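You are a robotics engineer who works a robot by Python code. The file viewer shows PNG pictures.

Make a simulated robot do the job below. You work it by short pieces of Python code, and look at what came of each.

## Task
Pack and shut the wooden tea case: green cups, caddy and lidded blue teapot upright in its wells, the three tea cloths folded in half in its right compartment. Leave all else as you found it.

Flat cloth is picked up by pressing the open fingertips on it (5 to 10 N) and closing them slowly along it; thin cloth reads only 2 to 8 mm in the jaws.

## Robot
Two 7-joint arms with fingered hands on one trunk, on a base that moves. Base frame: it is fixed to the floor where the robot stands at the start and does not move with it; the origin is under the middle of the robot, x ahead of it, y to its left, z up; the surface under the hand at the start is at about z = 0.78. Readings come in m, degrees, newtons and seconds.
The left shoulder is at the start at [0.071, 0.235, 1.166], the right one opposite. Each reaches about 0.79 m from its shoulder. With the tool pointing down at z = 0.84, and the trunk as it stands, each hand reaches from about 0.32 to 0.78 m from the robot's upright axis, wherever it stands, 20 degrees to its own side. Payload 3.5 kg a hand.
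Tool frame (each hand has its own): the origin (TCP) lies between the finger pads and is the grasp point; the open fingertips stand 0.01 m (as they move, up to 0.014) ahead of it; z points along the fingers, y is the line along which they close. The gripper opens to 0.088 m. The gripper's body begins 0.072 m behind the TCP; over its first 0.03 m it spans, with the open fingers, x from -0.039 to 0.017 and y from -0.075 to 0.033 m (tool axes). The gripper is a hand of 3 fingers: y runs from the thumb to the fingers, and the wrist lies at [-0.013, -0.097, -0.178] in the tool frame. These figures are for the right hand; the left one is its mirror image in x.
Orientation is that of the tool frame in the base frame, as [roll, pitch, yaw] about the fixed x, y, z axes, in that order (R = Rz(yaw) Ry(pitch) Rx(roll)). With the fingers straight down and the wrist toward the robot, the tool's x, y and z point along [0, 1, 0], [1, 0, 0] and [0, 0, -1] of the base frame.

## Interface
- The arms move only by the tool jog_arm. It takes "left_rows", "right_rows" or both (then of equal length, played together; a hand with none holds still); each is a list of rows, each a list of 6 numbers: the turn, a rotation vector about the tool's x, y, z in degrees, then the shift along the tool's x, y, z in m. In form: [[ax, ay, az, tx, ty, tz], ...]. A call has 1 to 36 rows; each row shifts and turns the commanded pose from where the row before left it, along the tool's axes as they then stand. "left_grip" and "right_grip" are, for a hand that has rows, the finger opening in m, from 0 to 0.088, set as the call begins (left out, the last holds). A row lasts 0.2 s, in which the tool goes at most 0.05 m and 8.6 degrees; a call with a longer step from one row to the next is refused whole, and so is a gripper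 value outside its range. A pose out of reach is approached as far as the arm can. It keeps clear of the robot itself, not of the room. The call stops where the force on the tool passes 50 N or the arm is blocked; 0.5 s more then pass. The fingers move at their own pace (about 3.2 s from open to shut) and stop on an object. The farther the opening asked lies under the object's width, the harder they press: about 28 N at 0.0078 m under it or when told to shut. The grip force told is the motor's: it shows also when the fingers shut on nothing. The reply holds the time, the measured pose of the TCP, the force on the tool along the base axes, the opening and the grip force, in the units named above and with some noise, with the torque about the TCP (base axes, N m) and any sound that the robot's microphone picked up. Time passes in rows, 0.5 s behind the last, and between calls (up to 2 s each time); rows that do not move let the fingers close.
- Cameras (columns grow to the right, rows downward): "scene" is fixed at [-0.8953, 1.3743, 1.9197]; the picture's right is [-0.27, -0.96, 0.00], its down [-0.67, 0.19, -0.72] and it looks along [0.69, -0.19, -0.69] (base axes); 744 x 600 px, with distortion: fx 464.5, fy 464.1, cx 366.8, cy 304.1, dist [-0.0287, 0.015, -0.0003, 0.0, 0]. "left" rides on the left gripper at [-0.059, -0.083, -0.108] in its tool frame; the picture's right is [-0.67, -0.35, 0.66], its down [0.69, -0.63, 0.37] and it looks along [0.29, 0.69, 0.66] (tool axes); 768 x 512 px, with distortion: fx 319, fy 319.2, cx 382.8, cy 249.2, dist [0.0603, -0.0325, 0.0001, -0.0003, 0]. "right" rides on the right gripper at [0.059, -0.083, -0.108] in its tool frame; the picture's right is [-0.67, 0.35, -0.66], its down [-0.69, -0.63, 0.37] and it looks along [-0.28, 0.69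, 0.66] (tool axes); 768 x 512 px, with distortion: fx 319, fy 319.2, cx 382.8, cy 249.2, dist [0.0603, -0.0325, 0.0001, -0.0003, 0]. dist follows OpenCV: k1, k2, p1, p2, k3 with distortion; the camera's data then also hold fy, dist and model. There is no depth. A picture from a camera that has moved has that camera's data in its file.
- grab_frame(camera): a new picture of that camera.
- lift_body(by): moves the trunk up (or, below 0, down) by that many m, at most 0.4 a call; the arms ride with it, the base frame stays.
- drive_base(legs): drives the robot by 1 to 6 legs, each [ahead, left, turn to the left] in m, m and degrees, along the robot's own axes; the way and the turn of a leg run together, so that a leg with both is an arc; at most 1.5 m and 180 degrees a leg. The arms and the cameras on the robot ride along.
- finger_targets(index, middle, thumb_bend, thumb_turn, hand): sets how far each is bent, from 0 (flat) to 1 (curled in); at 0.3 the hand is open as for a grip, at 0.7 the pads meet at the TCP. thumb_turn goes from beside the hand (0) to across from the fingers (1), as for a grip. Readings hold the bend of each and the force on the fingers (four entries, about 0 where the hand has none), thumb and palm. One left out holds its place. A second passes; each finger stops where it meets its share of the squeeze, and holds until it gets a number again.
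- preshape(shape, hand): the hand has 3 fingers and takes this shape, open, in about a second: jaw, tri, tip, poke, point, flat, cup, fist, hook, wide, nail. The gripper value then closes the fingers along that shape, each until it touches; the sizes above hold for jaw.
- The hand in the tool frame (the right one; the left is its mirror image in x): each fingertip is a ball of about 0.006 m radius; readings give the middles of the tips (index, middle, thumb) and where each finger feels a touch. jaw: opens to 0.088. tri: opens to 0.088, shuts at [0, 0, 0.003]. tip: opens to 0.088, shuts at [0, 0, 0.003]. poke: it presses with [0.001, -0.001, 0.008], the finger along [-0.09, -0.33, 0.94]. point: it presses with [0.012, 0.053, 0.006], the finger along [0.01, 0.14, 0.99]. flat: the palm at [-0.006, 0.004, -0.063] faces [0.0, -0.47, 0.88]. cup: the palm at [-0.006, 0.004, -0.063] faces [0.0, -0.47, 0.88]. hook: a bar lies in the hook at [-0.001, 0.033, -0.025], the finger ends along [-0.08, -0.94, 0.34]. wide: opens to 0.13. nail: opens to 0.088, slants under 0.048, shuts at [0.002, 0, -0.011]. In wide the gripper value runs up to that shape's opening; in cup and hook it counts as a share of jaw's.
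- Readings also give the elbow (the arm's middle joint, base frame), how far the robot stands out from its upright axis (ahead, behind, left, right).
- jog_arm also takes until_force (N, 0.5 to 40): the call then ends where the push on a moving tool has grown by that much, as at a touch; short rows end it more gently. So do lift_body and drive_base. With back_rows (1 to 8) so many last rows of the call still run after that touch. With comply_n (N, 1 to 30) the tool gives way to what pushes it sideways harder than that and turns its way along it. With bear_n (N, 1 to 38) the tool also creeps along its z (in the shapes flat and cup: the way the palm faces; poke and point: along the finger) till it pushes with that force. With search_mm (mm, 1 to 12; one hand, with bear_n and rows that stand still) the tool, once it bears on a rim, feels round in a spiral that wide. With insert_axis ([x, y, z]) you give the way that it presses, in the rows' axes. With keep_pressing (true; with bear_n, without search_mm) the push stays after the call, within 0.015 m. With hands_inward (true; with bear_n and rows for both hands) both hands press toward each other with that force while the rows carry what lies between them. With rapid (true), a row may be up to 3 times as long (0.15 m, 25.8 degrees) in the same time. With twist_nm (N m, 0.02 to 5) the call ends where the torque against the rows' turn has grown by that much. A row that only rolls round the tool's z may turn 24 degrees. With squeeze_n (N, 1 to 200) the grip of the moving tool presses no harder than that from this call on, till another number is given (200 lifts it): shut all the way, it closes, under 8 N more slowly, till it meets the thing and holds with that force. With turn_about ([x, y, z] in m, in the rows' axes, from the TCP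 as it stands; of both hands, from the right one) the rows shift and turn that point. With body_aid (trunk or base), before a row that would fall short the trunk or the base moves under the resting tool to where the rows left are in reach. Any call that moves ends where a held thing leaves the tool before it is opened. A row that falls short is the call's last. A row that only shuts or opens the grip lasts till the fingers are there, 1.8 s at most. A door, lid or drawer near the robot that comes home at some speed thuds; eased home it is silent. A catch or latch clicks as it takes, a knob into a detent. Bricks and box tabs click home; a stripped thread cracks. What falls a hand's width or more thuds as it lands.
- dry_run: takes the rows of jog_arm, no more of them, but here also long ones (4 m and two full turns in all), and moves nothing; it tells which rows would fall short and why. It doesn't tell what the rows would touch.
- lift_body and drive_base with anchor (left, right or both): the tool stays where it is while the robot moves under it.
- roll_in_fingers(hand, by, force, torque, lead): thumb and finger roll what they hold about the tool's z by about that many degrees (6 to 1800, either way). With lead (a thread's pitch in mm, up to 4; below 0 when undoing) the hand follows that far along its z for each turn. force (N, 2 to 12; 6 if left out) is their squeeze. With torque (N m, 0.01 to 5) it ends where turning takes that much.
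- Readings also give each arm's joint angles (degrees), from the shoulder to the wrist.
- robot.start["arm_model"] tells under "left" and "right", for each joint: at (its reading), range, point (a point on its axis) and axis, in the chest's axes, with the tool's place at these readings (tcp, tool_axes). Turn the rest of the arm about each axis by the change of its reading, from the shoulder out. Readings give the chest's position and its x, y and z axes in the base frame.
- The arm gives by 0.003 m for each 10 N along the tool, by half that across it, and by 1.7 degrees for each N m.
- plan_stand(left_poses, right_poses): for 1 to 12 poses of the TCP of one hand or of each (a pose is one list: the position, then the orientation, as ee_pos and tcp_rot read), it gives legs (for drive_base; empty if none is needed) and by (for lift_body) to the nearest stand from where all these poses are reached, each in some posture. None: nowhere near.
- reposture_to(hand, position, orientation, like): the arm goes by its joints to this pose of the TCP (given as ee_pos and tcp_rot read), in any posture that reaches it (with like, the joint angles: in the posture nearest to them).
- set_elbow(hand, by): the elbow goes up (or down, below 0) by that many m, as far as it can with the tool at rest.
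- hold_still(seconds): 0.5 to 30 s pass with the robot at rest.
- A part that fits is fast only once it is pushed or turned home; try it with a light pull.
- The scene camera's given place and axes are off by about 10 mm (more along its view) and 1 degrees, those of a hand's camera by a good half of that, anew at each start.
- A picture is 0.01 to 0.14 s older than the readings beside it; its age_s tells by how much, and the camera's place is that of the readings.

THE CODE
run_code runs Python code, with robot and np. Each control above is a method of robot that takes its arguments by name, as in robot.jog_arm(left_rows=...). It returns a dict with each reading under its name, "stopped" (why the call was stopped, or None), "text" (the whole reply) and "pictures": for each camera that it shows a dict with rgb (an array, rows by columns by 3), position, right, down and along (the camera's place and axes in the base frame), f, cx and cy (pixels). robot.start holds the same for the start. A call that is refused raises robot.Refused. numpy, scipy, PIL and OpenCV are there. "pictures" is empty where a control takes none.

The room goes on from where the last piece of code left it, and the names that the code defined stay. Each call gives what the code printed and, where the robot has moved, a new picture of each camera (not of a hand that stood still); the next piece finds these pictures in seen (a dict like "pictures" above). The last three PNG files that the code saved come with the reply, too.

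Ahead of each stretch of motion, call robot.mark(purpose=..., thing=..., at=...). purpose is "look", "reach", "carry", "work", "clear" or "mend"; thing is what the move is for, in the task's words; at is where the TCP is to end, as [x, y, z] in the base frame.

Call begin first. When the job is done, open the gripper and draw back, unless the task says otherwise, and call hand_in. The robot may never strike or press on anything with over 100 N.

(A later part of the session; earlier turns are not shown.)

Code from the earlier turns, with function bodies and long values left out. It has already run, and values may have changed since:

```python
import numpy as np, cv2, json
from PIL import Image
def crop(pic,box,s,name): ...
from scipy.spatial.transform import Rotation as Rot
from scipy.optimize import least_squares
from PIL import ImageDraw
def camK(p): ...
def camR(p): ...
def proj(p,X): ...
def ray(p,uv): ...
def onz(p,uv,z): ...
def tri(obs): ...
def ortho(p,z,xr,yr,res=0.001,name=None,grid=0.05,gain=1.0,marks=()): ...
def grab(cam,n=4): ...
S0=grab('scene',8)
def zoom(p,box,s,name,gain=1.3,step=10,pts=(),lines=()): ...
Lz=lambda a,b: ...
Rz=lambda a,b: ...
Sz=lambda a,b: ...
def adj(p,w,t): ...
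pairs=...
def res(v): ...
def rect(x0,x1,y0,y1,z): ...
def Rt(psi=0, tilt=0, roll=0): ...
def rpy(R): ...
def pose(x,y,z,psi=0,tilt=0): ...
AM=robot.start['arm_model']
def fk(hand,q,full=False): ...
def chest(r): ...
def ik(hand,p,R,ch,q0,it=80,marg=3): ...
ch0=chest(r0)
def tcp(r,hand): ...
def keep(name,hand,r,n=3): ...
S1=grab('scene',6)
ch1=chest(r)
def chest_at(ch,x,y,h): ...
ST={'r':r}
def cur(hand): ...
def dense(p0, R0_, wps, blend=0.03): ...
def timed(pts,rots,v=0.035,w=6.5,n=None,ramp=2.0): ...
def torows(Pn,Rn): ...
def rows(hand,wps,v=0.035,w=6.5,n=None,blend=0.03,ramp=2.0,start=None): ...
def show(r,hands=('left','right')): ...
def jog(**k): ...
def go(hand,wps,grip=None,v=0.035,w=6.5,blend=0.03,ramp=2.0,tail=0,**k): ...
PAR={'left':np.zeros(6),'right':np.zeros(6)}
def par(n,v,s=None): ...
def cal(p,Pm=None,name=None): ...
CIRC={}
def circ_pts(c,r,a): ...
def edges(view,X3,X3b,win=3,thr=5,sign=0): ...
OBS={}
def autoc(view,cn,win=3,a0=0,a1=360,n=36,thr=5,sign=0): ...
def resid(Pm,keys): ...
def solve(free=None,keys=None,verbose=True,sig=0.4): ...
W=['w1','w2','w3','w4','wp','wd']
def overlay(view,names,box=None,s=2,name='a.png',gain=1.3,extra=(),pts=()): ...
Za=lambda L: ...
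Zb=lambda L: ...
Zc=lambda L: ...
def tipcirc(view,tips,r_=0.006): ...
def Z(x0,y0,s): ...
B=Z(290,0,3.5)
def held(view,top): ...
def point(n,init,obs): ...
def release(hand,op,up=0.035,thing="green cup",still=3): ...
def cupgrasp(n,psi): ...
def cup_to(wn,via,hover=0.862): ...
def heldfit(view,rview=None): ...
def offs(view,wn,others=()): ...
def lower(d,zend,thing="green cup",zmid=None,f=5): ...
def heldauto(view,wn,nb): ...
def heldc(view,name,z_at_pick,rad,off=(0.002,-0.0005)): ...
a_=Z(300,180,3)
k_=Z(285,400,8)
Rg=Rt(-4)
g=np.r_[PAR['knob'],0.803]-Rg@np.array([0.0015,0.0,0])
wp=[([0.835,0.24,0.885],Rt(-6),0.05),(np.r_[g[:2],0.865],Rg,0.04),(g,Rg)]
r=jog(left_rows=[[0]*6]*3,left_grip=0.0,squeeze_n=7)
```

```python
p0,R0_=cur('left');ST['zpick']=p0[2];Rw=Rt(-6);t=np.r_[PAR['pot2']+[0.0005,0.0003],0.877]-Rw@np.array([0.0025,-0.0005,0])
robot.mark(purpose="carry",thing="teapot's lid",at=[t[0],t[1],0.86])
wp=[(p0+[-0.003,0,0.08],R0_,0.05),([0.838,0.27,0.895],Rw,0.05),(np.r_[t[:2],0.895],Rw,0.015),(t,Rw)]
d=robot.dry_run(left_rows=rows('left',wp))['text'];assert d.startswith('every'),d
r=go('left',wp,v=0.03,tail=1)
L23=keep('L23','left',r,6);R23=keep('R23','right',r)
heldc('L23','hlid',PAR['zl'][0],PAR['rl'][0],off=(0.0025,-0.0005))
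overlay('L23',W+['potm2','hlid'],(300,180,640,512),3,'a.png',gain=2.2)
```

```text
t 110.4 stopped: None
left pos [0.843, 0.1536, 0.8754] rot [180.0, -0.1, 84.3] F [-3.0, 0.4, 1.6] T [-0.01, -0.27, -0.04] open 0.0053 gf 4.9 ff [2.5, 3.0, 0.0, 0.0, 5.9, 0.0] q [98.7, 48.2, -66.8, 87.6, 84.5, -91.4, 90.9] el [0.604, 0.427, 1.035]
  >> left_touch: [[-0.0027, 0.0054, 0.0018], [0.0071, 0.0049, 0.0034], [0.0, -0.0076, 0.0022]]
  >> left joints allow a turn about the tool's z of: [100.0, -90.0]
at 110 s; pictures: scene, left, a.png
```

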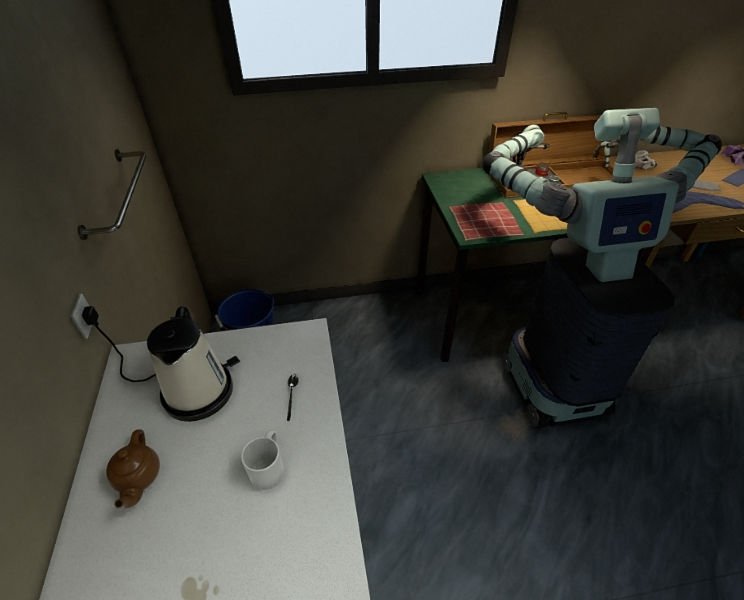

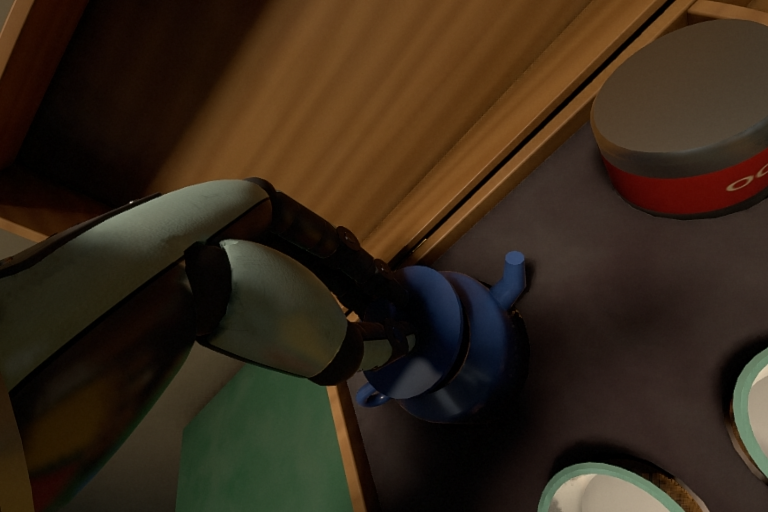

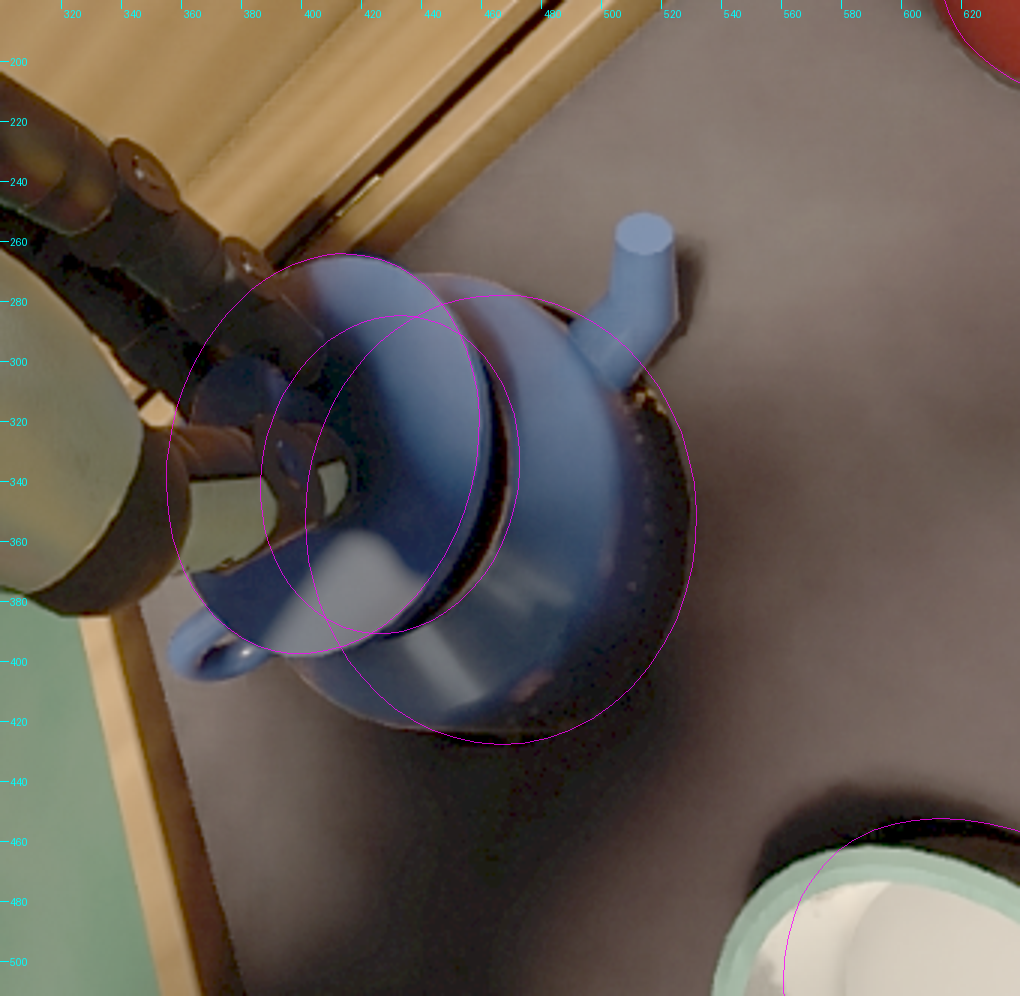

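```python
OBS[('L23','hlid')]=a_([(345,253),(410,272),(455,325),(479,420),(465,505),(430,580),(370,635),(300,655),(235,640),(195,595)])
OBS[('L23','potm2')]=a_([(497,385),(508,450),(497,520),(470,575),(425,620)])
OBS[('L23','wp')]=a_([(545,302),(645,378),(680,440),(689,520)])
autoc('L23','wd',win=3,a0=100,a1=200,n=10)
par('v_L23',np.zeros(6),[.0015]*3+[.0007]*3)
solve(free=['v_L23','hlid'],keys=[k for k in OBS if k[0]=='L23']);print(PAR['v_L23'])
c=CIRC['hlid'](PAR)[0];d=PAR['pot2']-c[:2];print(c,d)
assert np.linalg.norm(d)<0.005
p0,_=cur('left');t=p0+np.r_[d,0]
robot.mark(purpose="carry",thing="teapot's lid",at=[t[0],t[1],0.859])
r=go('left',[([t[0],t[1],0.870],None),([t[0],t[1],0.856],None)],v=0.004,blend=0.002,ramp=1,until_force=5)
L24=keep('L24','left',r,6)
overlay('L24',['wp'],(300,180,640,512),3,'a.png',gain=2.2)
```

```text
hlid [ 0.0014 -0.0015  0.0123] +- [0.2 0.3 0.5]
{'L23:hlid': 0.4, 'L23:potm2': 1.59, 'L23:wp': 0.66, 'L23:wd': 0.21}
[ 0.0017 -0.     -0.002  -0.0006 -0.0008  0.0002]
[0.8417 0.1552 0.8631] [-0.0005  0.0001]
t 112.1 stopped: None
left pos [0.8419, 0.1533, 0.8584] rot [180.0, -0.1, 84.2] F [-0.9, -1.8, 4.5] T [0.39, -0.05, 0.02] open 0.0064 gf 6.9 ff [3.7, 4.3, 0.0, 0.0, 8.3, 0.1] q [96.9, 47.7, -67.3, 87.8, 82.2, -89.9, 91.1] el [0.604, 0.428, 1.026]
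  >> left_touch: [[-0.0031, 0.0043, 0.0028], [0.0073, 0.0048, 0.0049], [-0.0017, -0.0098, 0.0039]]
  >> left joints allow a turn about the tool's z of: [100.0, -90.0]
at 112 s; pictures: scene, left, a.png
```

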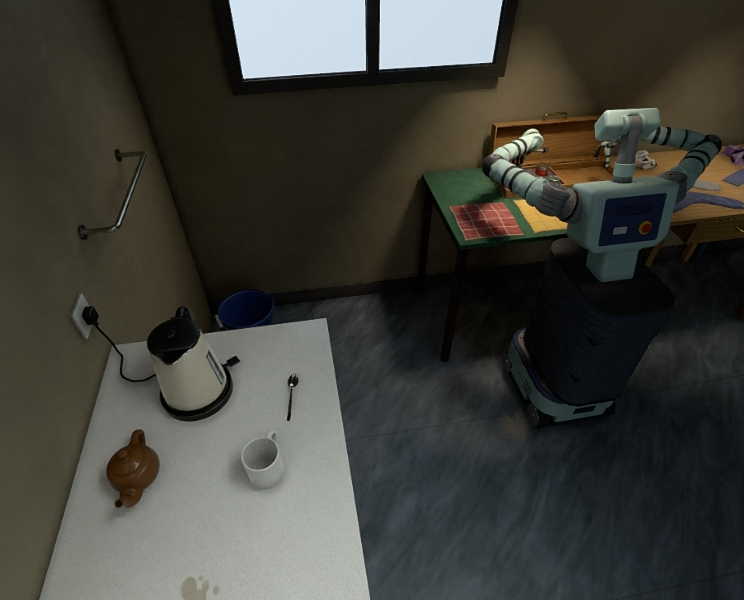

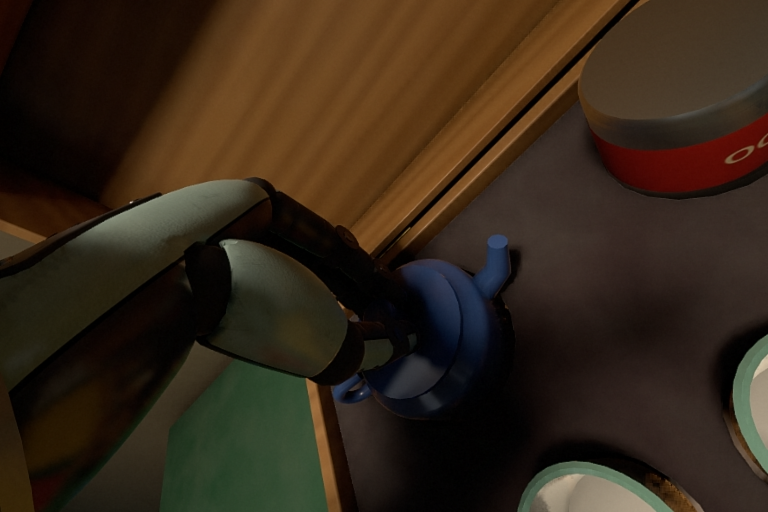

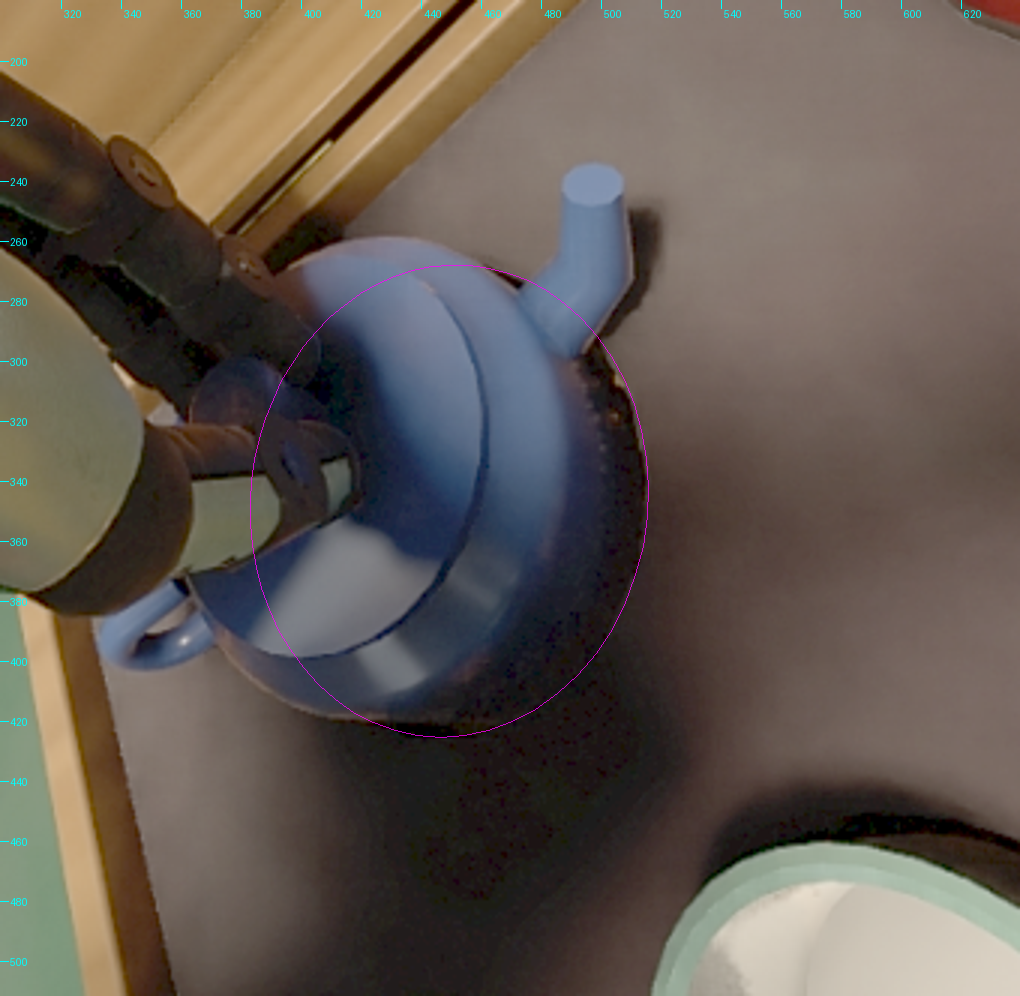

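```python
r=release('left',0.04,up=0.04,thing="teapot's lid",still=4)
L25=keep('L25','left',r,4)
ZC=0.7845
def mosaic(views,z,xr,yr,res=0.001,name='a.png',gain=1.3,marks=(),grid=0.05):
    out=None
    for v in views:
        p=cal(v) if isinstance(v,str) else v
        im=ortho(p,z,xr,yr,res)
        if isinstance(v,str):
            q=dict(p);m=np.full((512,768,3),255,np.uint8)
            poly=np.array([(0,255),(150,190),(260,172),(340,200),(400,240),(400,290),(360,340),(470,400),(470,470),(380,450),(190,350),(30,512),(0,512)])
            if p['hand']=='right':poly=np.c_[767-poly[:,0],poly[:,1]+4]
            cv2.fillPoly(m,[poly.astype(np.int32)],(0,0,0));q['rgb']=m;mk=ortho(q,z,xr,yr,res)[...,0]>250
        else: mk=im.sum(2)>0
        if out is None:out=np.zeros_like(im)
        out[mk]=im[mk]
    out=(255*(out/255.)**(1/gain)).astype(np.uint8)
    I=Image.fromarray(out);d=ImageDraw.Draw(I,'RGBA')
    for x in np.arange(np.ceil(xr[0]/grid)*grid,xr[1],grid):
        rr=(xr[1]-x)/res;d.line([(0,rr),(I.width,rr)],fill=(255,255,255,50));d.text((2,rr+1),'%.2f'%x,fill=(0,255,255,255))
    for y in np.arange(np.ceil(yr[0]/grid)*grid,yr[1],grid):
        c=(yr[1]-y)/res;d.line([(c,0),(c,I.height)],fill=(255,255,255,50));d.text((c+2,2),'%.2f'%y,fill=(0,255,255,255))
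    for m in marks:
        rr=(xr[1]-m[0])/res;c=(yr[1]-m[1])/res;R=(m[2] if len(m)>2 else 0.002)/res
        d.ellipse([c-R,rr-R,c+R,rr+R],outline=(255,0,255,255))
    I.save(name)
# refit scene camera with the refined hand calibration
X=np.array([onz(cal('L0'),a,z+0.0062)[0] for a,z,b in pairs]);U=np.array([Sz(*b) for a,z,b in pairs])
X=np.r_[X,[np.r_[PAR[n],PAR['zc']] for n in('cA','cB','cC','cD')],[np.r_[PAR['cad'],0.848]],[np.r_[PAR['pot'],PAR['zpm']]]]
U=np.r_[U,[Sz(*u) for u in[(174,477),(276,454),(404,434),(233,590),(540,552),(403,503)]]]
s=least_squares(res,np.zeros(6));SC=s.x;print(SC,np.round(res(SC),1));Sc=adj(S0,SC[:3],SC[3:])
Sb=adj(S1,SC[:3],SC[3:])
mosaic([Sc,'L0','R0','L1','R1'],ZC,(0.33,0.75),(-0.38,0.64),res=0.0007,name='a.png')
mosaic([Sc],ZC,(0.33,0.75),(-0.38,0.64),res=0.0007,name='b.png')
```

```text
t 115.6 stopped: None
left pos [0.8423, 0.154, 0.8964] rot [-179.9, -0.1, 84.3] F [0.1, -0.4, -0.7] T [0.02, 0.04, -0.19] open 0.0409 gf 0.0 ff [0.0, 0.0, 0.0, 0.1, 0.0, 0.1] q [100.6, 48.7, -65.9, 87.4, 87.3, -93.7, 90.7] el [0.604, 0.427, 1.046]
  >> left joints allow a turn about the tool's z of: [100.0, -90.0]
[ 0.0091  0.0044 -0.0077  0.0124 -0.007  -0.0043] [-0.2 -0.   0.3  0.5  0.6 -1.9 -2.1  0.6  0.2 -0.1 -1.   0.3 -1.   0.3  0.7 -0.1 -0.1 -0.2  0.5  0.7  0.5  0.2  0.6  0.4  0.3  0.1  0.6 -0.3  0.3 -0.3  0.5
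  0.3 -0.5  1.  -0.6 -0.4]
at 116 s; pictures: scene, left, a.png, b.png
```

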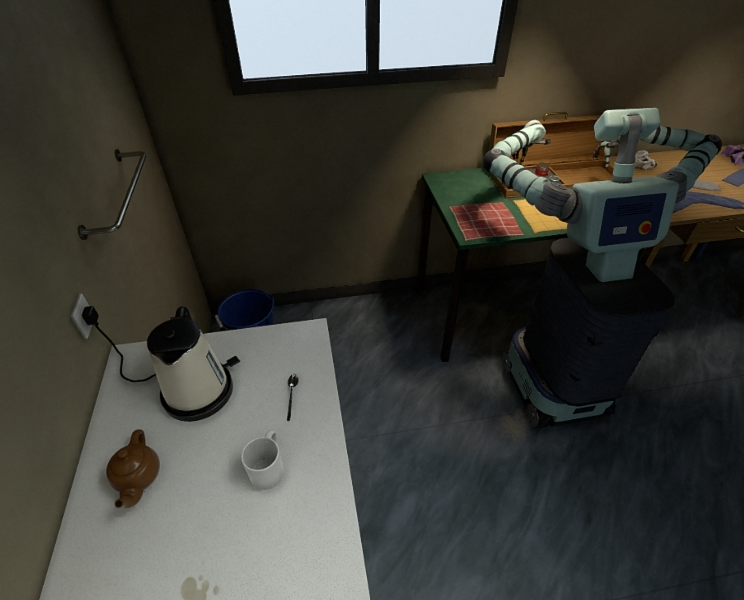

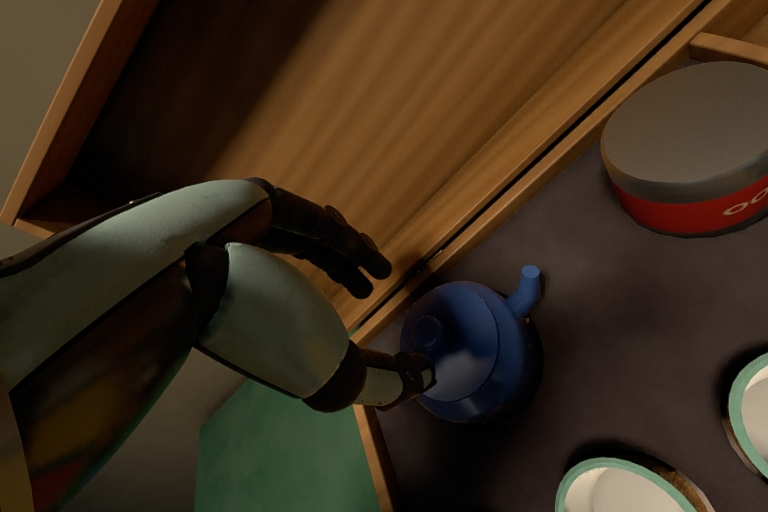

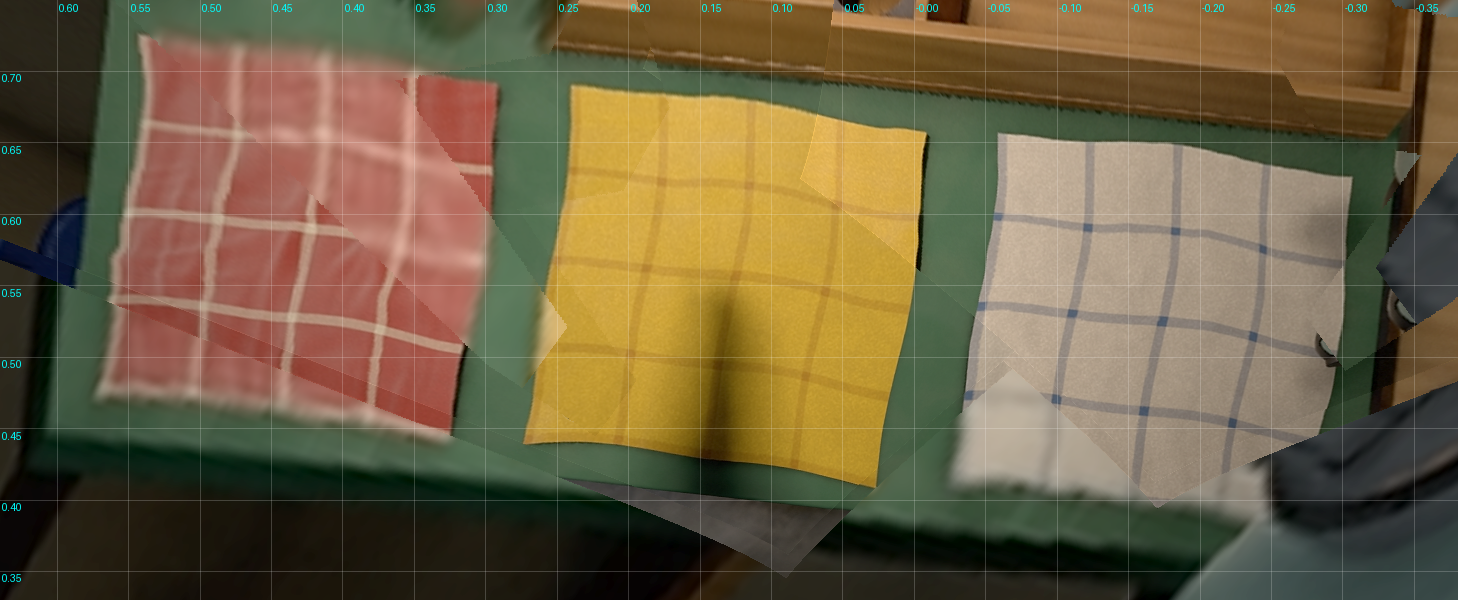

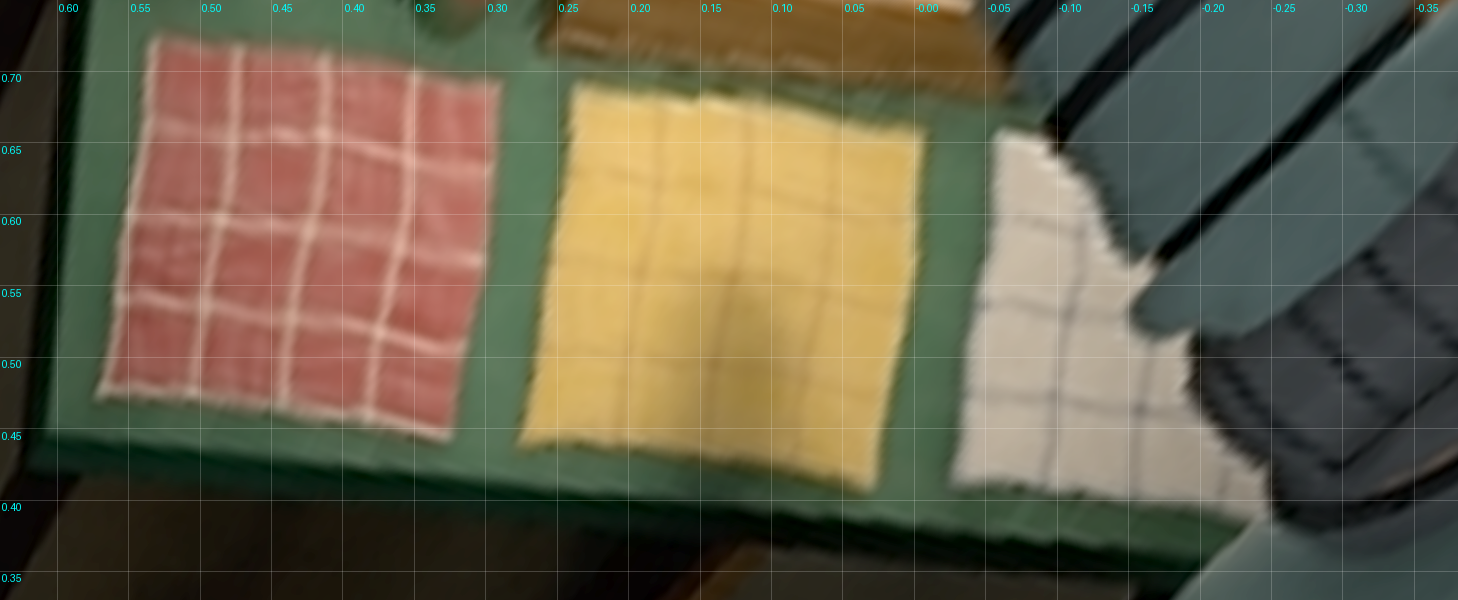

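```python
PS=-6.3
U_=np.array([np.cos(np.radians(PS)),np.sin(np.radians(PS)),0]);V_=np.array([-U_[1],U_[0],0]);Z_=np.array([0,0,1.])
CL={'yellow':[(0.6905,0.2403),(0.6583,-0.0089),(0.440,0.2732),(0.4084,0.0268)],'white':[(0.6569,-0.0586),(0.6261,-0.3071),(0.409,-0.025),(0.378,-0.274)],'red':[(0.7255,0.5427),(0.6912,0.2914),(0.4714,0.5735),(0.442,0.3236)]}
print('compartment',onz(cal('R0'),[Rz(441,425),Rz(758,313),Rz(966,975)],0.822), onz(cal('R2'),[(443,469)],0.822))
def chest_h(t):
    p=ch0[0]*(1-t)+ch1[0]*t;a=np.radians(7.68*(1-t)+17.67*t)
    return p,Rot.from_euler('y',a).as_matrix()
ql=ST['r']['left_joint angles'];qr=ST['r']['right_joint angles']
def mar(hand,q):
    rg=np.array(AM[hand]['range']);return np.minimum(q-rg[:,0],rg[:,1]-q).min()
for t in(0,0.5,1.0):
  for back in(0,0.05,0.10):
    c=chest_h(t);o=[]
    for nm,f,lat,z,tilt in[('pick0',.382,0,.79,0),('pick+.1',.382,.1,.79,0),('pick+.2',.382,.2,.79,0),('lift+.2',.43,.17,.95,0),('pick-.1',.382,-.1,.79,0),('hi',.69,-.05,.93,10),('hi-.1',.69,-.1,.93,10),('lo',.59,-.1,.81,40)]:
        ok=[]
        for h,s_,q0 in(('left',.1,[82,61,-51,110,100,-80,70]),('right',-.1,[89,76,-68,110,-100,70,-100])):
            best=None
            for qq in (q0,ql if h=='left' else qr):
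                q,e,el=ik(h,[f+back,lat+s_,z],Rt(0,tilt),c,qq,150)
                if e<1e-3 and(best is None or mar(h,q)>best):best=mar(h,q)
            ok.append('-' if best is None else int(best))
        o.append((nm,ok))
    print(t,back,o)
```

```text
compartment [[ 0.6958 -0.0315  0.822 ]
 [ 0.874  -0.0505  0.822 ]
 [ 0.6646 -0.3214  0.822 ]] [[ 0.661  -0.3319  0.822 ]]
0 0 [('pick0', [17, '-']), ('pick+.1', [12, 3]), ('pick+.2', [14, 4]), ('lift+.2', [7, 18]), ('pick-.1', [29, '-']), ('hi', [51, 20]), ('hi-.1', [42, 22]), ('lo', [41, '-'])]
0 0.05 [('pick0', [26, '-']), ('pick+.1', [21, 3]), ('pick+.2', [23, 4]), ('lift+.2', [18, 21]), ('pick-.1', [37, '-']), ('hi', [35, 31]), ('hi-.1', ['-', 30]), ('lo', [38, '-'])]
0 0.1 [('pick0', [35, '-']), ('pick+.1', [31, 3]), ('pick+.2', [33, 9]), ('lift+.2', [30, 24]), ('pick-.1', [47, '-']), ('hi', ['-', '-']), ('hi-.1', ['-', '-']), ('lo', [33, '-'])]
0.5 0 [('pick0', [4, '-']), ('pick+.1', ['-', 3]), ('pick+.2', [3, 6]), ('lift+.2', [3, 25]), ('pick-.1', [15, '-']), ('hi', [59, 21]), ('hi-.1', [51, 23]), ('lo', [47, '-'])]
0.5 0.05 [('pick0', [13, '-']), ('pick+.1', [7, 3]), ('pick+.2', [10, 8]), ('lift+.2', [12, 26]), ('pick-.1', [25, '-']), ('hi', [51, 29]), ('hi-.1', [42, 31]), ('lo', [46, '-'])]
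0.5 0.1 [('pick0', [22, 3]), ('pick+.1', [17, 3]), ('pick+.2', [20, 11]), ('lift+.2', [23, 28]), ('pick-.1', [34, '-']), ('hi', [9, 18]), ('hi-.1', ['-', 14]), ('lo', [45, '-'])]
1.0 0 [('pick0', ['-', '-']), ('pick+.1', ['-', 3]), ('pick+.2', ['-', 13]), ('lift+.2', ['-', 29]), ('pick-.1', ['-', '-']), ('hi', [59, 24]), ('hi-.1', [56, 26]), ('lo', [34, '-'])]
1.0 0.05 [('pick0', [3, 3]), ('pick+.1', ['-', 5]), ('pick+.2', ['-', 14]), ('lift+.2', [10, 32]), ('pick-.1', [16, '-']), ('hi', [58, 29]), ('hi-.1', [50, 27]), ('lo', [44, '-'])]
1.0 0.1 [('pick0', [12, 3]), ('pick+.1', [7, 8]), ('pick+.2', [10, 16]), ('lift+.2', [20, 32]), ('pick-.1', [24, 3]), ('hi', [40, 21]), ('hi-.1', [24, 16]), ('lo', [50, '-'])]
at 116 s; pictures: none, as the robot has not moved
```

```python
def ik2(hand,p,R,ch,q0):
    cp,cR=ch;pc=cR.T@(np.array(p)-cp);Rc=cR.T@R;rg=np.array(AM[hand]['range'])
    def f(q):
        P_,Rr=fk(hand,q);m=np.minimum(q-rg[:,0],rg[:,1]-q)
        return np.r_[(pc-P_)*1000,300*Rot.from_matrix(Rc@Rr.T).as_rotvec(),0.02*np.maximum(0,35-m),0.002*(q-q0)]
    s=least_squares(f,np.clip(q0,rg[:,0]+1,rg[:,1]-1),bounds=(rg[:,0],rg[:,1]),max_nfev=60)
    return s.x,np.linalg.norm(s.fun[:6])/1000,cR@fk(hand,s.x,True)[2][3]+cp
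QL=np.array([82,61,-51,110,100,-80,70.]);QR=QL*[1,1,1,1,-1,-1,-1]
print(fk('left',QL)[0],fk('right',QR)[0])
for t,back in((0,0),(0,0.04),(0.5,0.05),(1,0.1)):
    c=chest_h(t);o=[]
    for nm,f,lat,z,tilt in[('pick0',.382,0,.79,0),('pick+.1',.382,.1,.79,0),('pick+.2',.382,.2,.79,0),('lift+.2',.43,.17,.95,0),('pick-.1',.382,-.1,.79,0),('hi',.69,-.05,.93,10),('hi-.1',.69,-.1,.93,10),('lo',.59,-.1,.81,40)]:
        ok=[]
        for h,s_,q0 in(('left',.1,QL),('right',-.1,QR)):
            q,e,el=ik2(h,[f+back,lat+s_,z],Rt(0,tilt),c,q0)
            ok.append(int(mar(h,q)) if e<1e-3 else '-')
            if t==0 and back==0.04:print('   ',nm,h,q.round(),el.round(2))
        o.append((nm,ok))
    print(t,back,o)
def pp(c,psi,z,half=0.098,tilt=0):
    v=Rot.from_euler('z',psi,degrees=True).apply([0,1,0]);c=np.r_[c[:2],z]
    return list(c+half*v)+rpy(Rt(psi,tilt)),list(c-half*v)+rpy(Rt(psi,tilt))
for n,cs in CL.items():
    c=np.mean(cs,0);l,rr=pp(c,-7.3,0.79);print(n,c,robot.plan_stand(left_poses=[l],right_poses=[rr])['text'].replace('\n',' '))
```

```text
[ 0.5063  0.0903 -0.0011] [ 0.4548 -0.035   0.0185]
0 0 [('pick0', [17, '-']), ('pick+.1', [12, 6]), ('pick+.2', [14, 19]), ('lift+.2', [8, 34]), ('pick-.1', [29, '-']), ('hi', [50, 31]), ('hi-.1', [42, 31]), ('lo', [41, '-'])]
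    pick0 left [  47.   42.  -67.  120.   47. -103.  114.] [0.26 0.39 0.98]
    pick0 right [ 118.   16. -145.  117. -164.   57.  -35.] [ 0.36 -0.18  1.25]
    pick+.1 left [ 39.  60. -60. 125.  43. -86. 103.] [0.21 0.47 1.02]
    pick+.1 right [ 111.   13. -128.  107. -155.   68.  -54.] [ 0.36 -0.16  1.21]
    pick+.2 left [ 28.  75. -52. 123.  41. -64.  89.] [0.15 0.52 1.07]
    pick+.2 right [ 109.    0. -120.   89. -143.   70.  -66.] [ 0.34 -0.1   1.18]
    lift+.2 left [ 46.  77. -39. 127.  77. -87.  87.] [0.2  0.51 1.12]
    lift+.2 right [ 123.   21. -109.  100. -130.   72.  -86.] [ 0.35 -0.18  1.29]
    pick-.1 left [  58.   26.  -75.  108.   52. -111.  126.] [0.31 0.3  0.98]
    pick-.1 right [  95.   58. -122.  120. -164.   60.  -83.] [ 0.32 -0.4   1.2 ]
    hi left [ 87.  20. -71.  44.  62. -60.  72.] [0.37 0.23 1.12]
    hi right [  94.   37.  -97.   57. -129.   45. -129.] [ 0.37 -0.3   1.17]
    hi-.1 left [ 93.  10. -81.  30.  70. -55.  70.] [0.36 0.16 1.13]
    hi-.1 right [  93.   43.  -98.   59. -126.   41. -132.] [ 0.36 -0.33  1.18]
    lo left [ 60.  17. -75.  69.  -5. -75. 123.] [0.31 0.25 0.98]
    lo right [  25.   21.  -11.   76. -164.   12. -172.] [ 0.18 -0.33  0.89]
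0 0.04 [('pick0', [24, '-']), ('pick+.1', [19, 8]), ('pick+.2', [21, 21]), ('lift+.2', [16, 34]), ('pick-.1', [36, '-']), ('hi', [42, 34]), ('hi-.1', [27, 38]), ('lo', [39, '-'])]
0.5 0.05 [('pick0', [13, 0]), ('pick+.1', [8, 14]), ('pick+.2', [10, 27]), ('lift+.2', [13, 34]), ('pick-.1', [25, '-']), ('hi', [52, 34]), ('hi-.1', [42, 37]), ('lo', [48, '-'])]
1 0.1 [('pick0', [13, 10]), ('pick+.1', [7, 24]), ('pick+.2', [10, 34]), ('lift+.2', [21, 34]), ('pick-.1', [25, 4]), ('hi', [40, 28]), ('hi-.1', [24, 24]), ('lo', [51, '-'])]
yellow [0.5493 0.1329] legs: [] by: 0.1
white [ 0.5175 -0.1662] legs: [] by: 0.0
red [0.5825 0.4328] legs: [[0.0, 0.075, 0.0]] by: 0.0
at 116 s; pictures: scene
```

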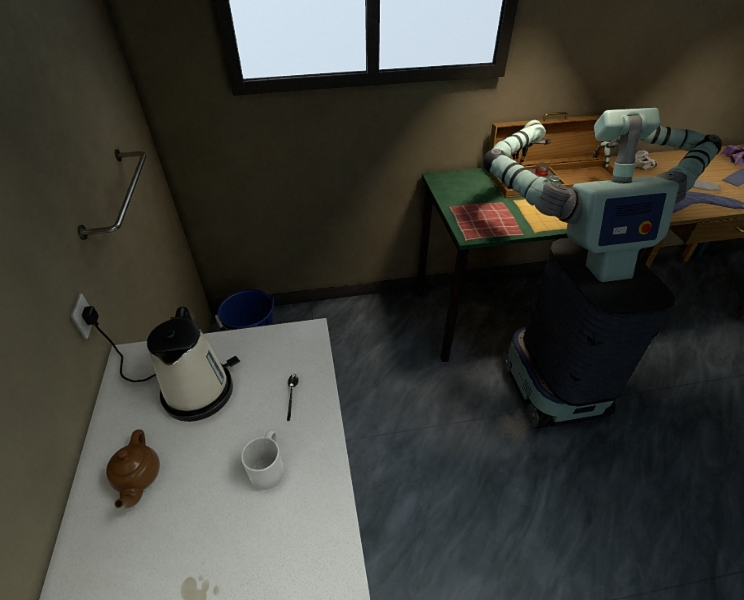

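```python
QR=QL.copy();print(fk('left',QL)[0],fk('right',QR)[0])
for t,back in((0,0.02),(0,0.04),(0.25,0.05)):
    c=chest_h(t);o=[]
    for nm,f,lat,z,tilt in[('pick0',.382,0,.79,0),('pick+.15',.382,.15,.79,0),('pick+.22',.382,.22,.79,0),('lift+.2',.43,.18,.95,0),('pick-.08',.382,-.08,.79,0),('hi',.69,-.08,.93,10),('lo',.59,-.08,.81,40)]:
        ok=[]
        for h,s_,q0 in(('left',.1,QL),('right',-.1,QR)):
            q,e,el=ik2(h,[f+back,lat+s_,z],Rt(0,tilt),c,q0)
            ok.append(int(mar(h,q)) if e<1e-3 else '-')
            if t==0 and back==0.04:print('   ',nm,h,q.round(),el.round(2))
        o.append((nm,ok))
    print(t,back,o)
c=chest_h(0)
qa=np.array(robot.start['right_joint angles']);qb,e,el=ik2('right',[.44,0.0,.95],Rt(0),c,QL);print(qa,qb.round(),e)
for s_ in np.linspace(0,1,11):
    P_,R_,pts,_=fk('right',qa+(qb-qa)*s_,True);print(round(s_,1),(c[1]@P_+c[0]).round(3),(c[1]@R_)[:,2].round(2),(c[1]@pts[5]+c[0]).round(2))
```

```text
[ 0.5063  0.0903 -0.0011] [ 0.5062 -0.0897 -0.0013]
0 0.02 [('pick0', [21, 21]), ('pick+.15', [15, 39]), ('pick+.22', [19, 28]), ('lift+.2', [12, 34]), ('pick-.08', [29, 16]), ('hi', [42, 65]), ('lo', [44, 52])]
    pick0 left [  47.   42.  -67.  120.   47. -103.  114.] [0.26 0.39 0.98]
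    pick0 right [  47.   42.  -67.  120.   47. -103.  114.] [ 0.26 -0.39  0.98]
    pick+.15 left [ 34.  68. -57. 125.  41. -75.  96.] [0.18 0.5  1.04]
    pick+.15 right [  62.   17.  -77.  100.   54. -111.  129.] [ 0.32 -0.25  0.99]
    pick+.22 left [ 26.  78. -50. 121.  41. -59.  86.] [0.14 0.52 1.08]
    pick+.22 right [  77.    6.  -88.   85.   62. -103.  136.] [ 0.34 -0.17  1.04]
    lift+.2 left [ 46.  80. -40. 127.  76. -84.  85.] [0.19 0.51 1.13]
    lift+.2 right [  88.   19.  -72.   98.   83. -116.  132.] [ 0.37 -0.22  1.12]
    pick-.08 left [  55.   29.  -73.  111.   51. -110.  124.] [0.3  0.32 0.98]
    pick-.08 right [ 41.  57. -62. 124.  44. -90. 106.] [ 0.22 -0.46  1.01]
    hi left [ 90.  14. -73.  37.  63. -59.  71.] [0.37 0.19 1.12]
    hi right [ 79.  39. -65.  58.  63. -58.  63.] [ 0.35 -0.33  1.11]
    lo left [ 61.  21. -78.  72.  -3. -76. 126.] [0.32 0.27 0.99]
    lo right [ 45.  41. -61.  86. -16. -58. 114.] [ 0.25 -0.39  0.97]
0 0.04 [('pick0', [24, 24]), ('pick+.15', [19, 39]), ('pick+.22', [22, 28]), ('lift+.2', [17, 40]), ('pick-.08', [33, 19]), ('hi', [34, 56]), ('lo', [43, 57])]
0.25 0.05 [('pick0', [19, 19]), ('pick+.15', [14, 38]), ('pick+.22', [17, 30]), ('lift+.2', [16, 38]), ('pick-.08', [28, 14]), ('hi', [40, 59]), ('lo', [47, 50])]
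[  88.8   76.1  -67.9  115.3 -136.7   86.5 -140.9] [  82.   33.  -70.  118.   86. -123.  137.] 1.9272518461239296e-06
0.0 [ 0.526 -0.222  1.055] [ 0. -0. -1.] [ 0.43 -0.23  1.23]
0.1 [ 0.496 -0.109  1.057] [-0.17  0.53 -0.83] [ 0.43 -0.21  1.22]
0.2 [ 0.465 -0.019  1.098] [-0.27  0.9  -0.34] [ 0.43 -0.19  1.21]
0.3 [0.458 0.034 1.157] [-0.11  0.97  0.23] [ 0.42 -0.16  1.19]
0.4 [0.48  0.053 1.2  ] [0.3  0.77 0.56] [ 0.42 -0.14  1.18]
0.5 [0.519 0.051 1.204] [0.75 0.48 0.46] [ 0.41 -0.12  1.17]
0.6 [0.549 0.043 1.167] [0.97 0.24 0.02] [ 0.4  -0.09  1.16]
0.7 [0.554 0.035 1.105] [ 0.88  0.1  -0.47] [ 0.39 -0.07  1.15]
0.8 [0.531 0.026 1.038] [ 0.57  0.05 -0.82] [ 0.37 -0.05  1.14]
0.9 [0.488 0.014 0.984] [ 0.24  0.03 -0.97] [ 0.36 -0.03  1.13]
1.0 [ 0.44 -0.    0.95] [-0.  0. -1.] [ 0.34 -0.01  1.13]
at 116 s; pictures: none, as the robot has not moved
```

```python
def clothframe(cs):
    cs=np.array(cs);Lm=(cs[0]+cs[2])/2;Rm=(cs[1]+cs[3])/2;c=(Lm+Rm)/2;v=(Lm-Rm)/np.linalg.norm(Lm-Rm)
    return c,np.degrees(np.arctan2(-v[0],v[1]))
HALF=0.102
def pair(c,psi,z,half=HALF):
    v=Rot.from_euler('z',psi,degrees=True).apply([0,1,0]);c=np.r_[c[:2],z];return c+half*v,c-half*v
c,psi=clothframe(CL['red']);print(c,psi)
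gl,gr=pair(c,psi,0.794)
robot.mark(purpose="reach",thing="red tea cloth",at=list(gl))
r=robot.lift_body(by=0.12);ST['r']=r;show(r)
r=robot.drive_base(legs=[[-0.035,0.21,0]]);ST['r']=r;show(r);print(r['robot x, y, heading'],r['stands out'],r['chest position'])
pl,pr=pair(c,psi,0.90)
wp=[(pl,Rt(psi))]
print(robot.dry_run(left_rows=rows('left',wp))['text'])
r=go('left',wp,grip=0.046)
```

```text
[0.5825 0.4328] -7.243172110976068
t 117.6 stopped: None
left pos [0.8431, 0.1532, 1.0142] rot [-180.0, -0.1, 83.9] F [-0.9, 0.9, 2.0] T [0.01, -0.03, -0.05] open 0.0409 gf 0.0 ff [0.0, 0.0, 0.0, 0.1, 0.0, 0.0] q [85.7, 35.3, -55.8, 69.3, 78.5, -91.1, 76.6] el [0.559, 0.392, 1.146]
right pos [0.6675, -0.1501, 1.0507] rot [-179.8, 0.0, 83.7] F [-0.8, 1.4, 0.8] T [-0.02, 0.0, -0.1] open 0.0876 gf 0.0 ff [0.0, 0.1, 0.1, 0.0, 0.0, 0.0] q [89.3, 76.2, -69.1, 115.2, -136.4, 85.6, -140.2] el [0.37, -0.362, 1.226]
t 119.8 stopped: None
left pos [0.8293, 0.3727, 1.0159] rot [-180.0, -0.1, 84.0] F [-2.4, 2.3, 1.2] T [-0.24, -0.22, -0.21] open 0.0409 gf 0.0 ff [0.0, 0.1, 0.0, 0.0, 0.1, 0.1] q [85.7, 35.4, -55.8, 69.5, 78.6, -91.3, 76.7] el [0.545, 0.609, 1.146]
right pos [0.6541, 0.0693, 1.0529] rot [-179.9, 0.1, 83.9] F [1.1, 1.4, 0.1] T [-0.1, 0.13, 0.06] open 0.0876 gf 0.1 ff [0.0, 0.0, 0.0, 0.1, 0.0, 0.1] q [89.5, 76.2, -69.0, 115.4, -136.4, 85.8, -140.2] el [0.359, -0.146, 1.227]
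[0.1518, 0.347, -6.1] [0.73, 0.26, 0.38, 0.53] [0.1644, 0.3434, 1.1578]
every row is in reach
left fingertips at the last pose, as now bent (base frame): [[0.621, 0.523, 0.896], [0.622, 0.538, 0.896], [0.568, 0.536, 0.896]]
t 122.4 stopped: None
left pos [0.5949, 0.5328, 0.8994] rot [179.9, -0.1, 82.9] F [-1.2, 0.1, 0.9] T [0.22, -0.14, -0.04] open 0.0458 gf 0.0 ff [0.0, 0.0, 0.0, 0.0, 0.1, 0.1] q [48.3, 77.0, -54.6, 137.0, 62.8, -86.6, 101.9] el [0.403, 0.826, 1.117]
  >> left joints allow a turn about the tool's z of: [310.0, -40.0]
at 122 s; pictures: scene, right, left
```

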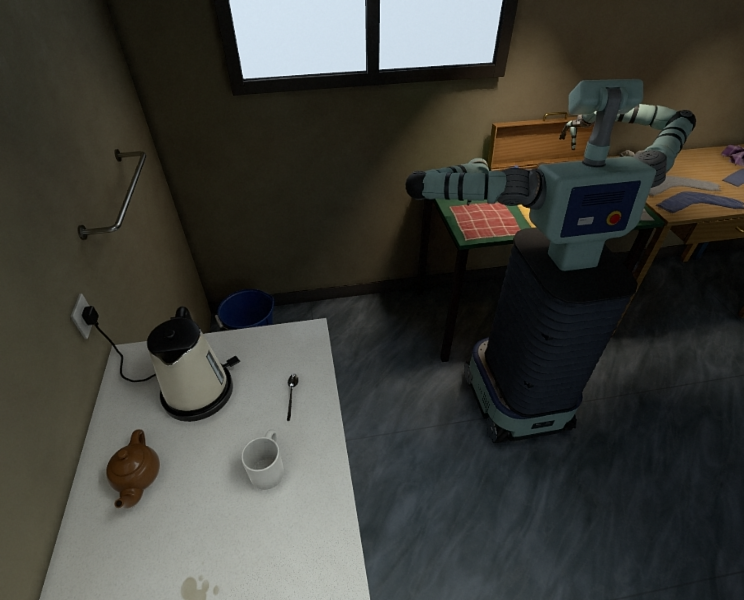

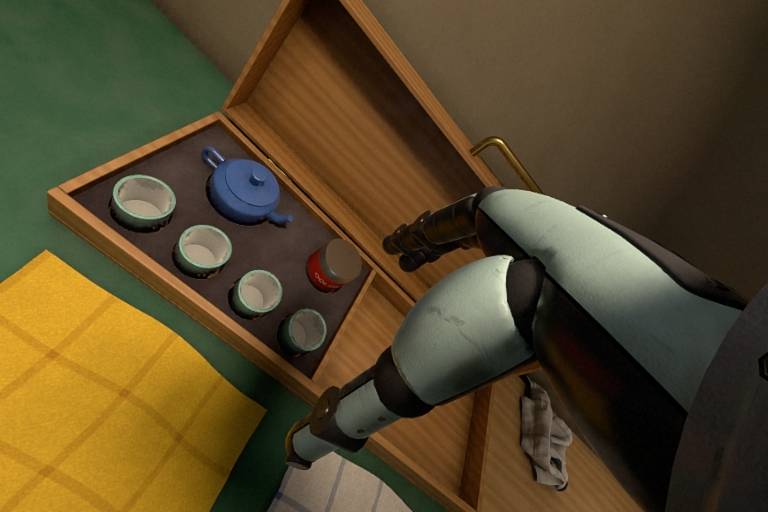

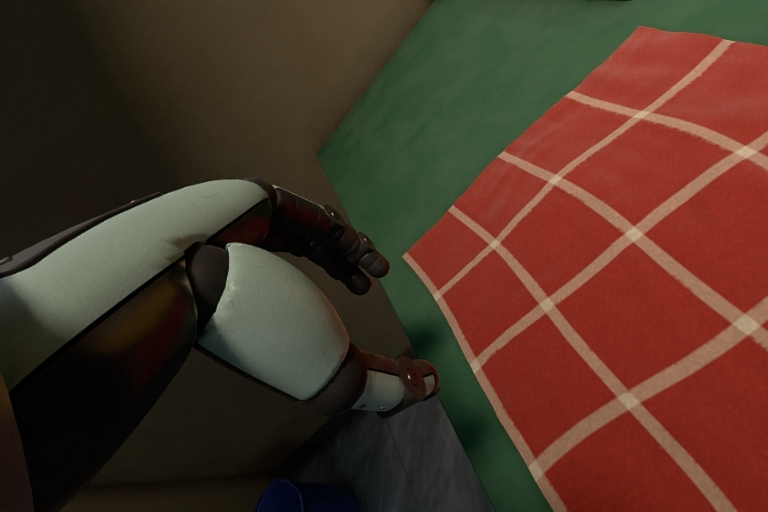

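```python
R26=keep('R26','right',r,4);L26=keep('L26','left',r,4)
chn=chest(r);qb,e,el=ik2('right',pr,Rt(psi),chn,np.array([75,30,-70,110,75,-115,130.]));print(qb.round(),e,el)
qa=np.array(r['right_joint angles'])
for s_ in np.linspace(0,1,6):
    P_,R_=fk('right',qa+(qb-qa)*s_);print((chn[1]@P_+chn[0]).round(3))
robot.mark(purpose="reach",thing="red tea cloth",at=list(gr))
r=robot.reposture_to(hand='right',position=[float(x) for x in pr],orientation=[float(x) for x in rpy(Rt(psi))],like=[float(x) for x in qb]);ST['r']=r;show(r)
R27=keep('R27','right',r,4)
mosaic([Sc,'L26','R27'],ZC,(0.40,0.76),(0.24,0.64),res=0.0004,name='a.png',marks=[gl,gr]+CL['red'],grid=0.02)
```

```text
[  72.   23.  -70.  114.   79. -131.  142.] 1.415393143380454e-06 [0.4679 0.0456 1.0469]
[0.651 0.068 1.056]
[0.615 0.285 1.086]
[0.641 0.357 1.175]
[0.706 0.343 1.124]
[0.672 0.335 0.985]
[0.57  0.332 0.9  ]
t 127.3 stopped: None
left pos [0.5953, 0.5339, 0.8996] rot [179.9, -0.1, 82.9] F [-1.7, -0.1, 1.3] T [0.14, -0.01, 0.04] open 0.0458 gf 0.0 ff [0.0, 0.1, 0.0, 0.1, 0.0, 0.1] q [48.4, 77.1, -54.5, 137.1, 63.1, -86.7, 101.9] el [0.403, 0.826, 1.117]
right pos [0.5701, 0.3316, 0.9001] rot [-179.9, 0.2, 82.6] F [1.4, 2.7, 1.0] T [-0.2, 0.45, -0.14] open 0.0879 gf 0.1 ff [0.0, 0.0, 0.1, 0.1, 0.0, 0.0] q [72.8, 23.0, -70.2, 114.2, 80.2, -131.3, 143.5] el [0.471, 0.045, 1.052]
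at 127 s; pictures: scene, right, a.png
```

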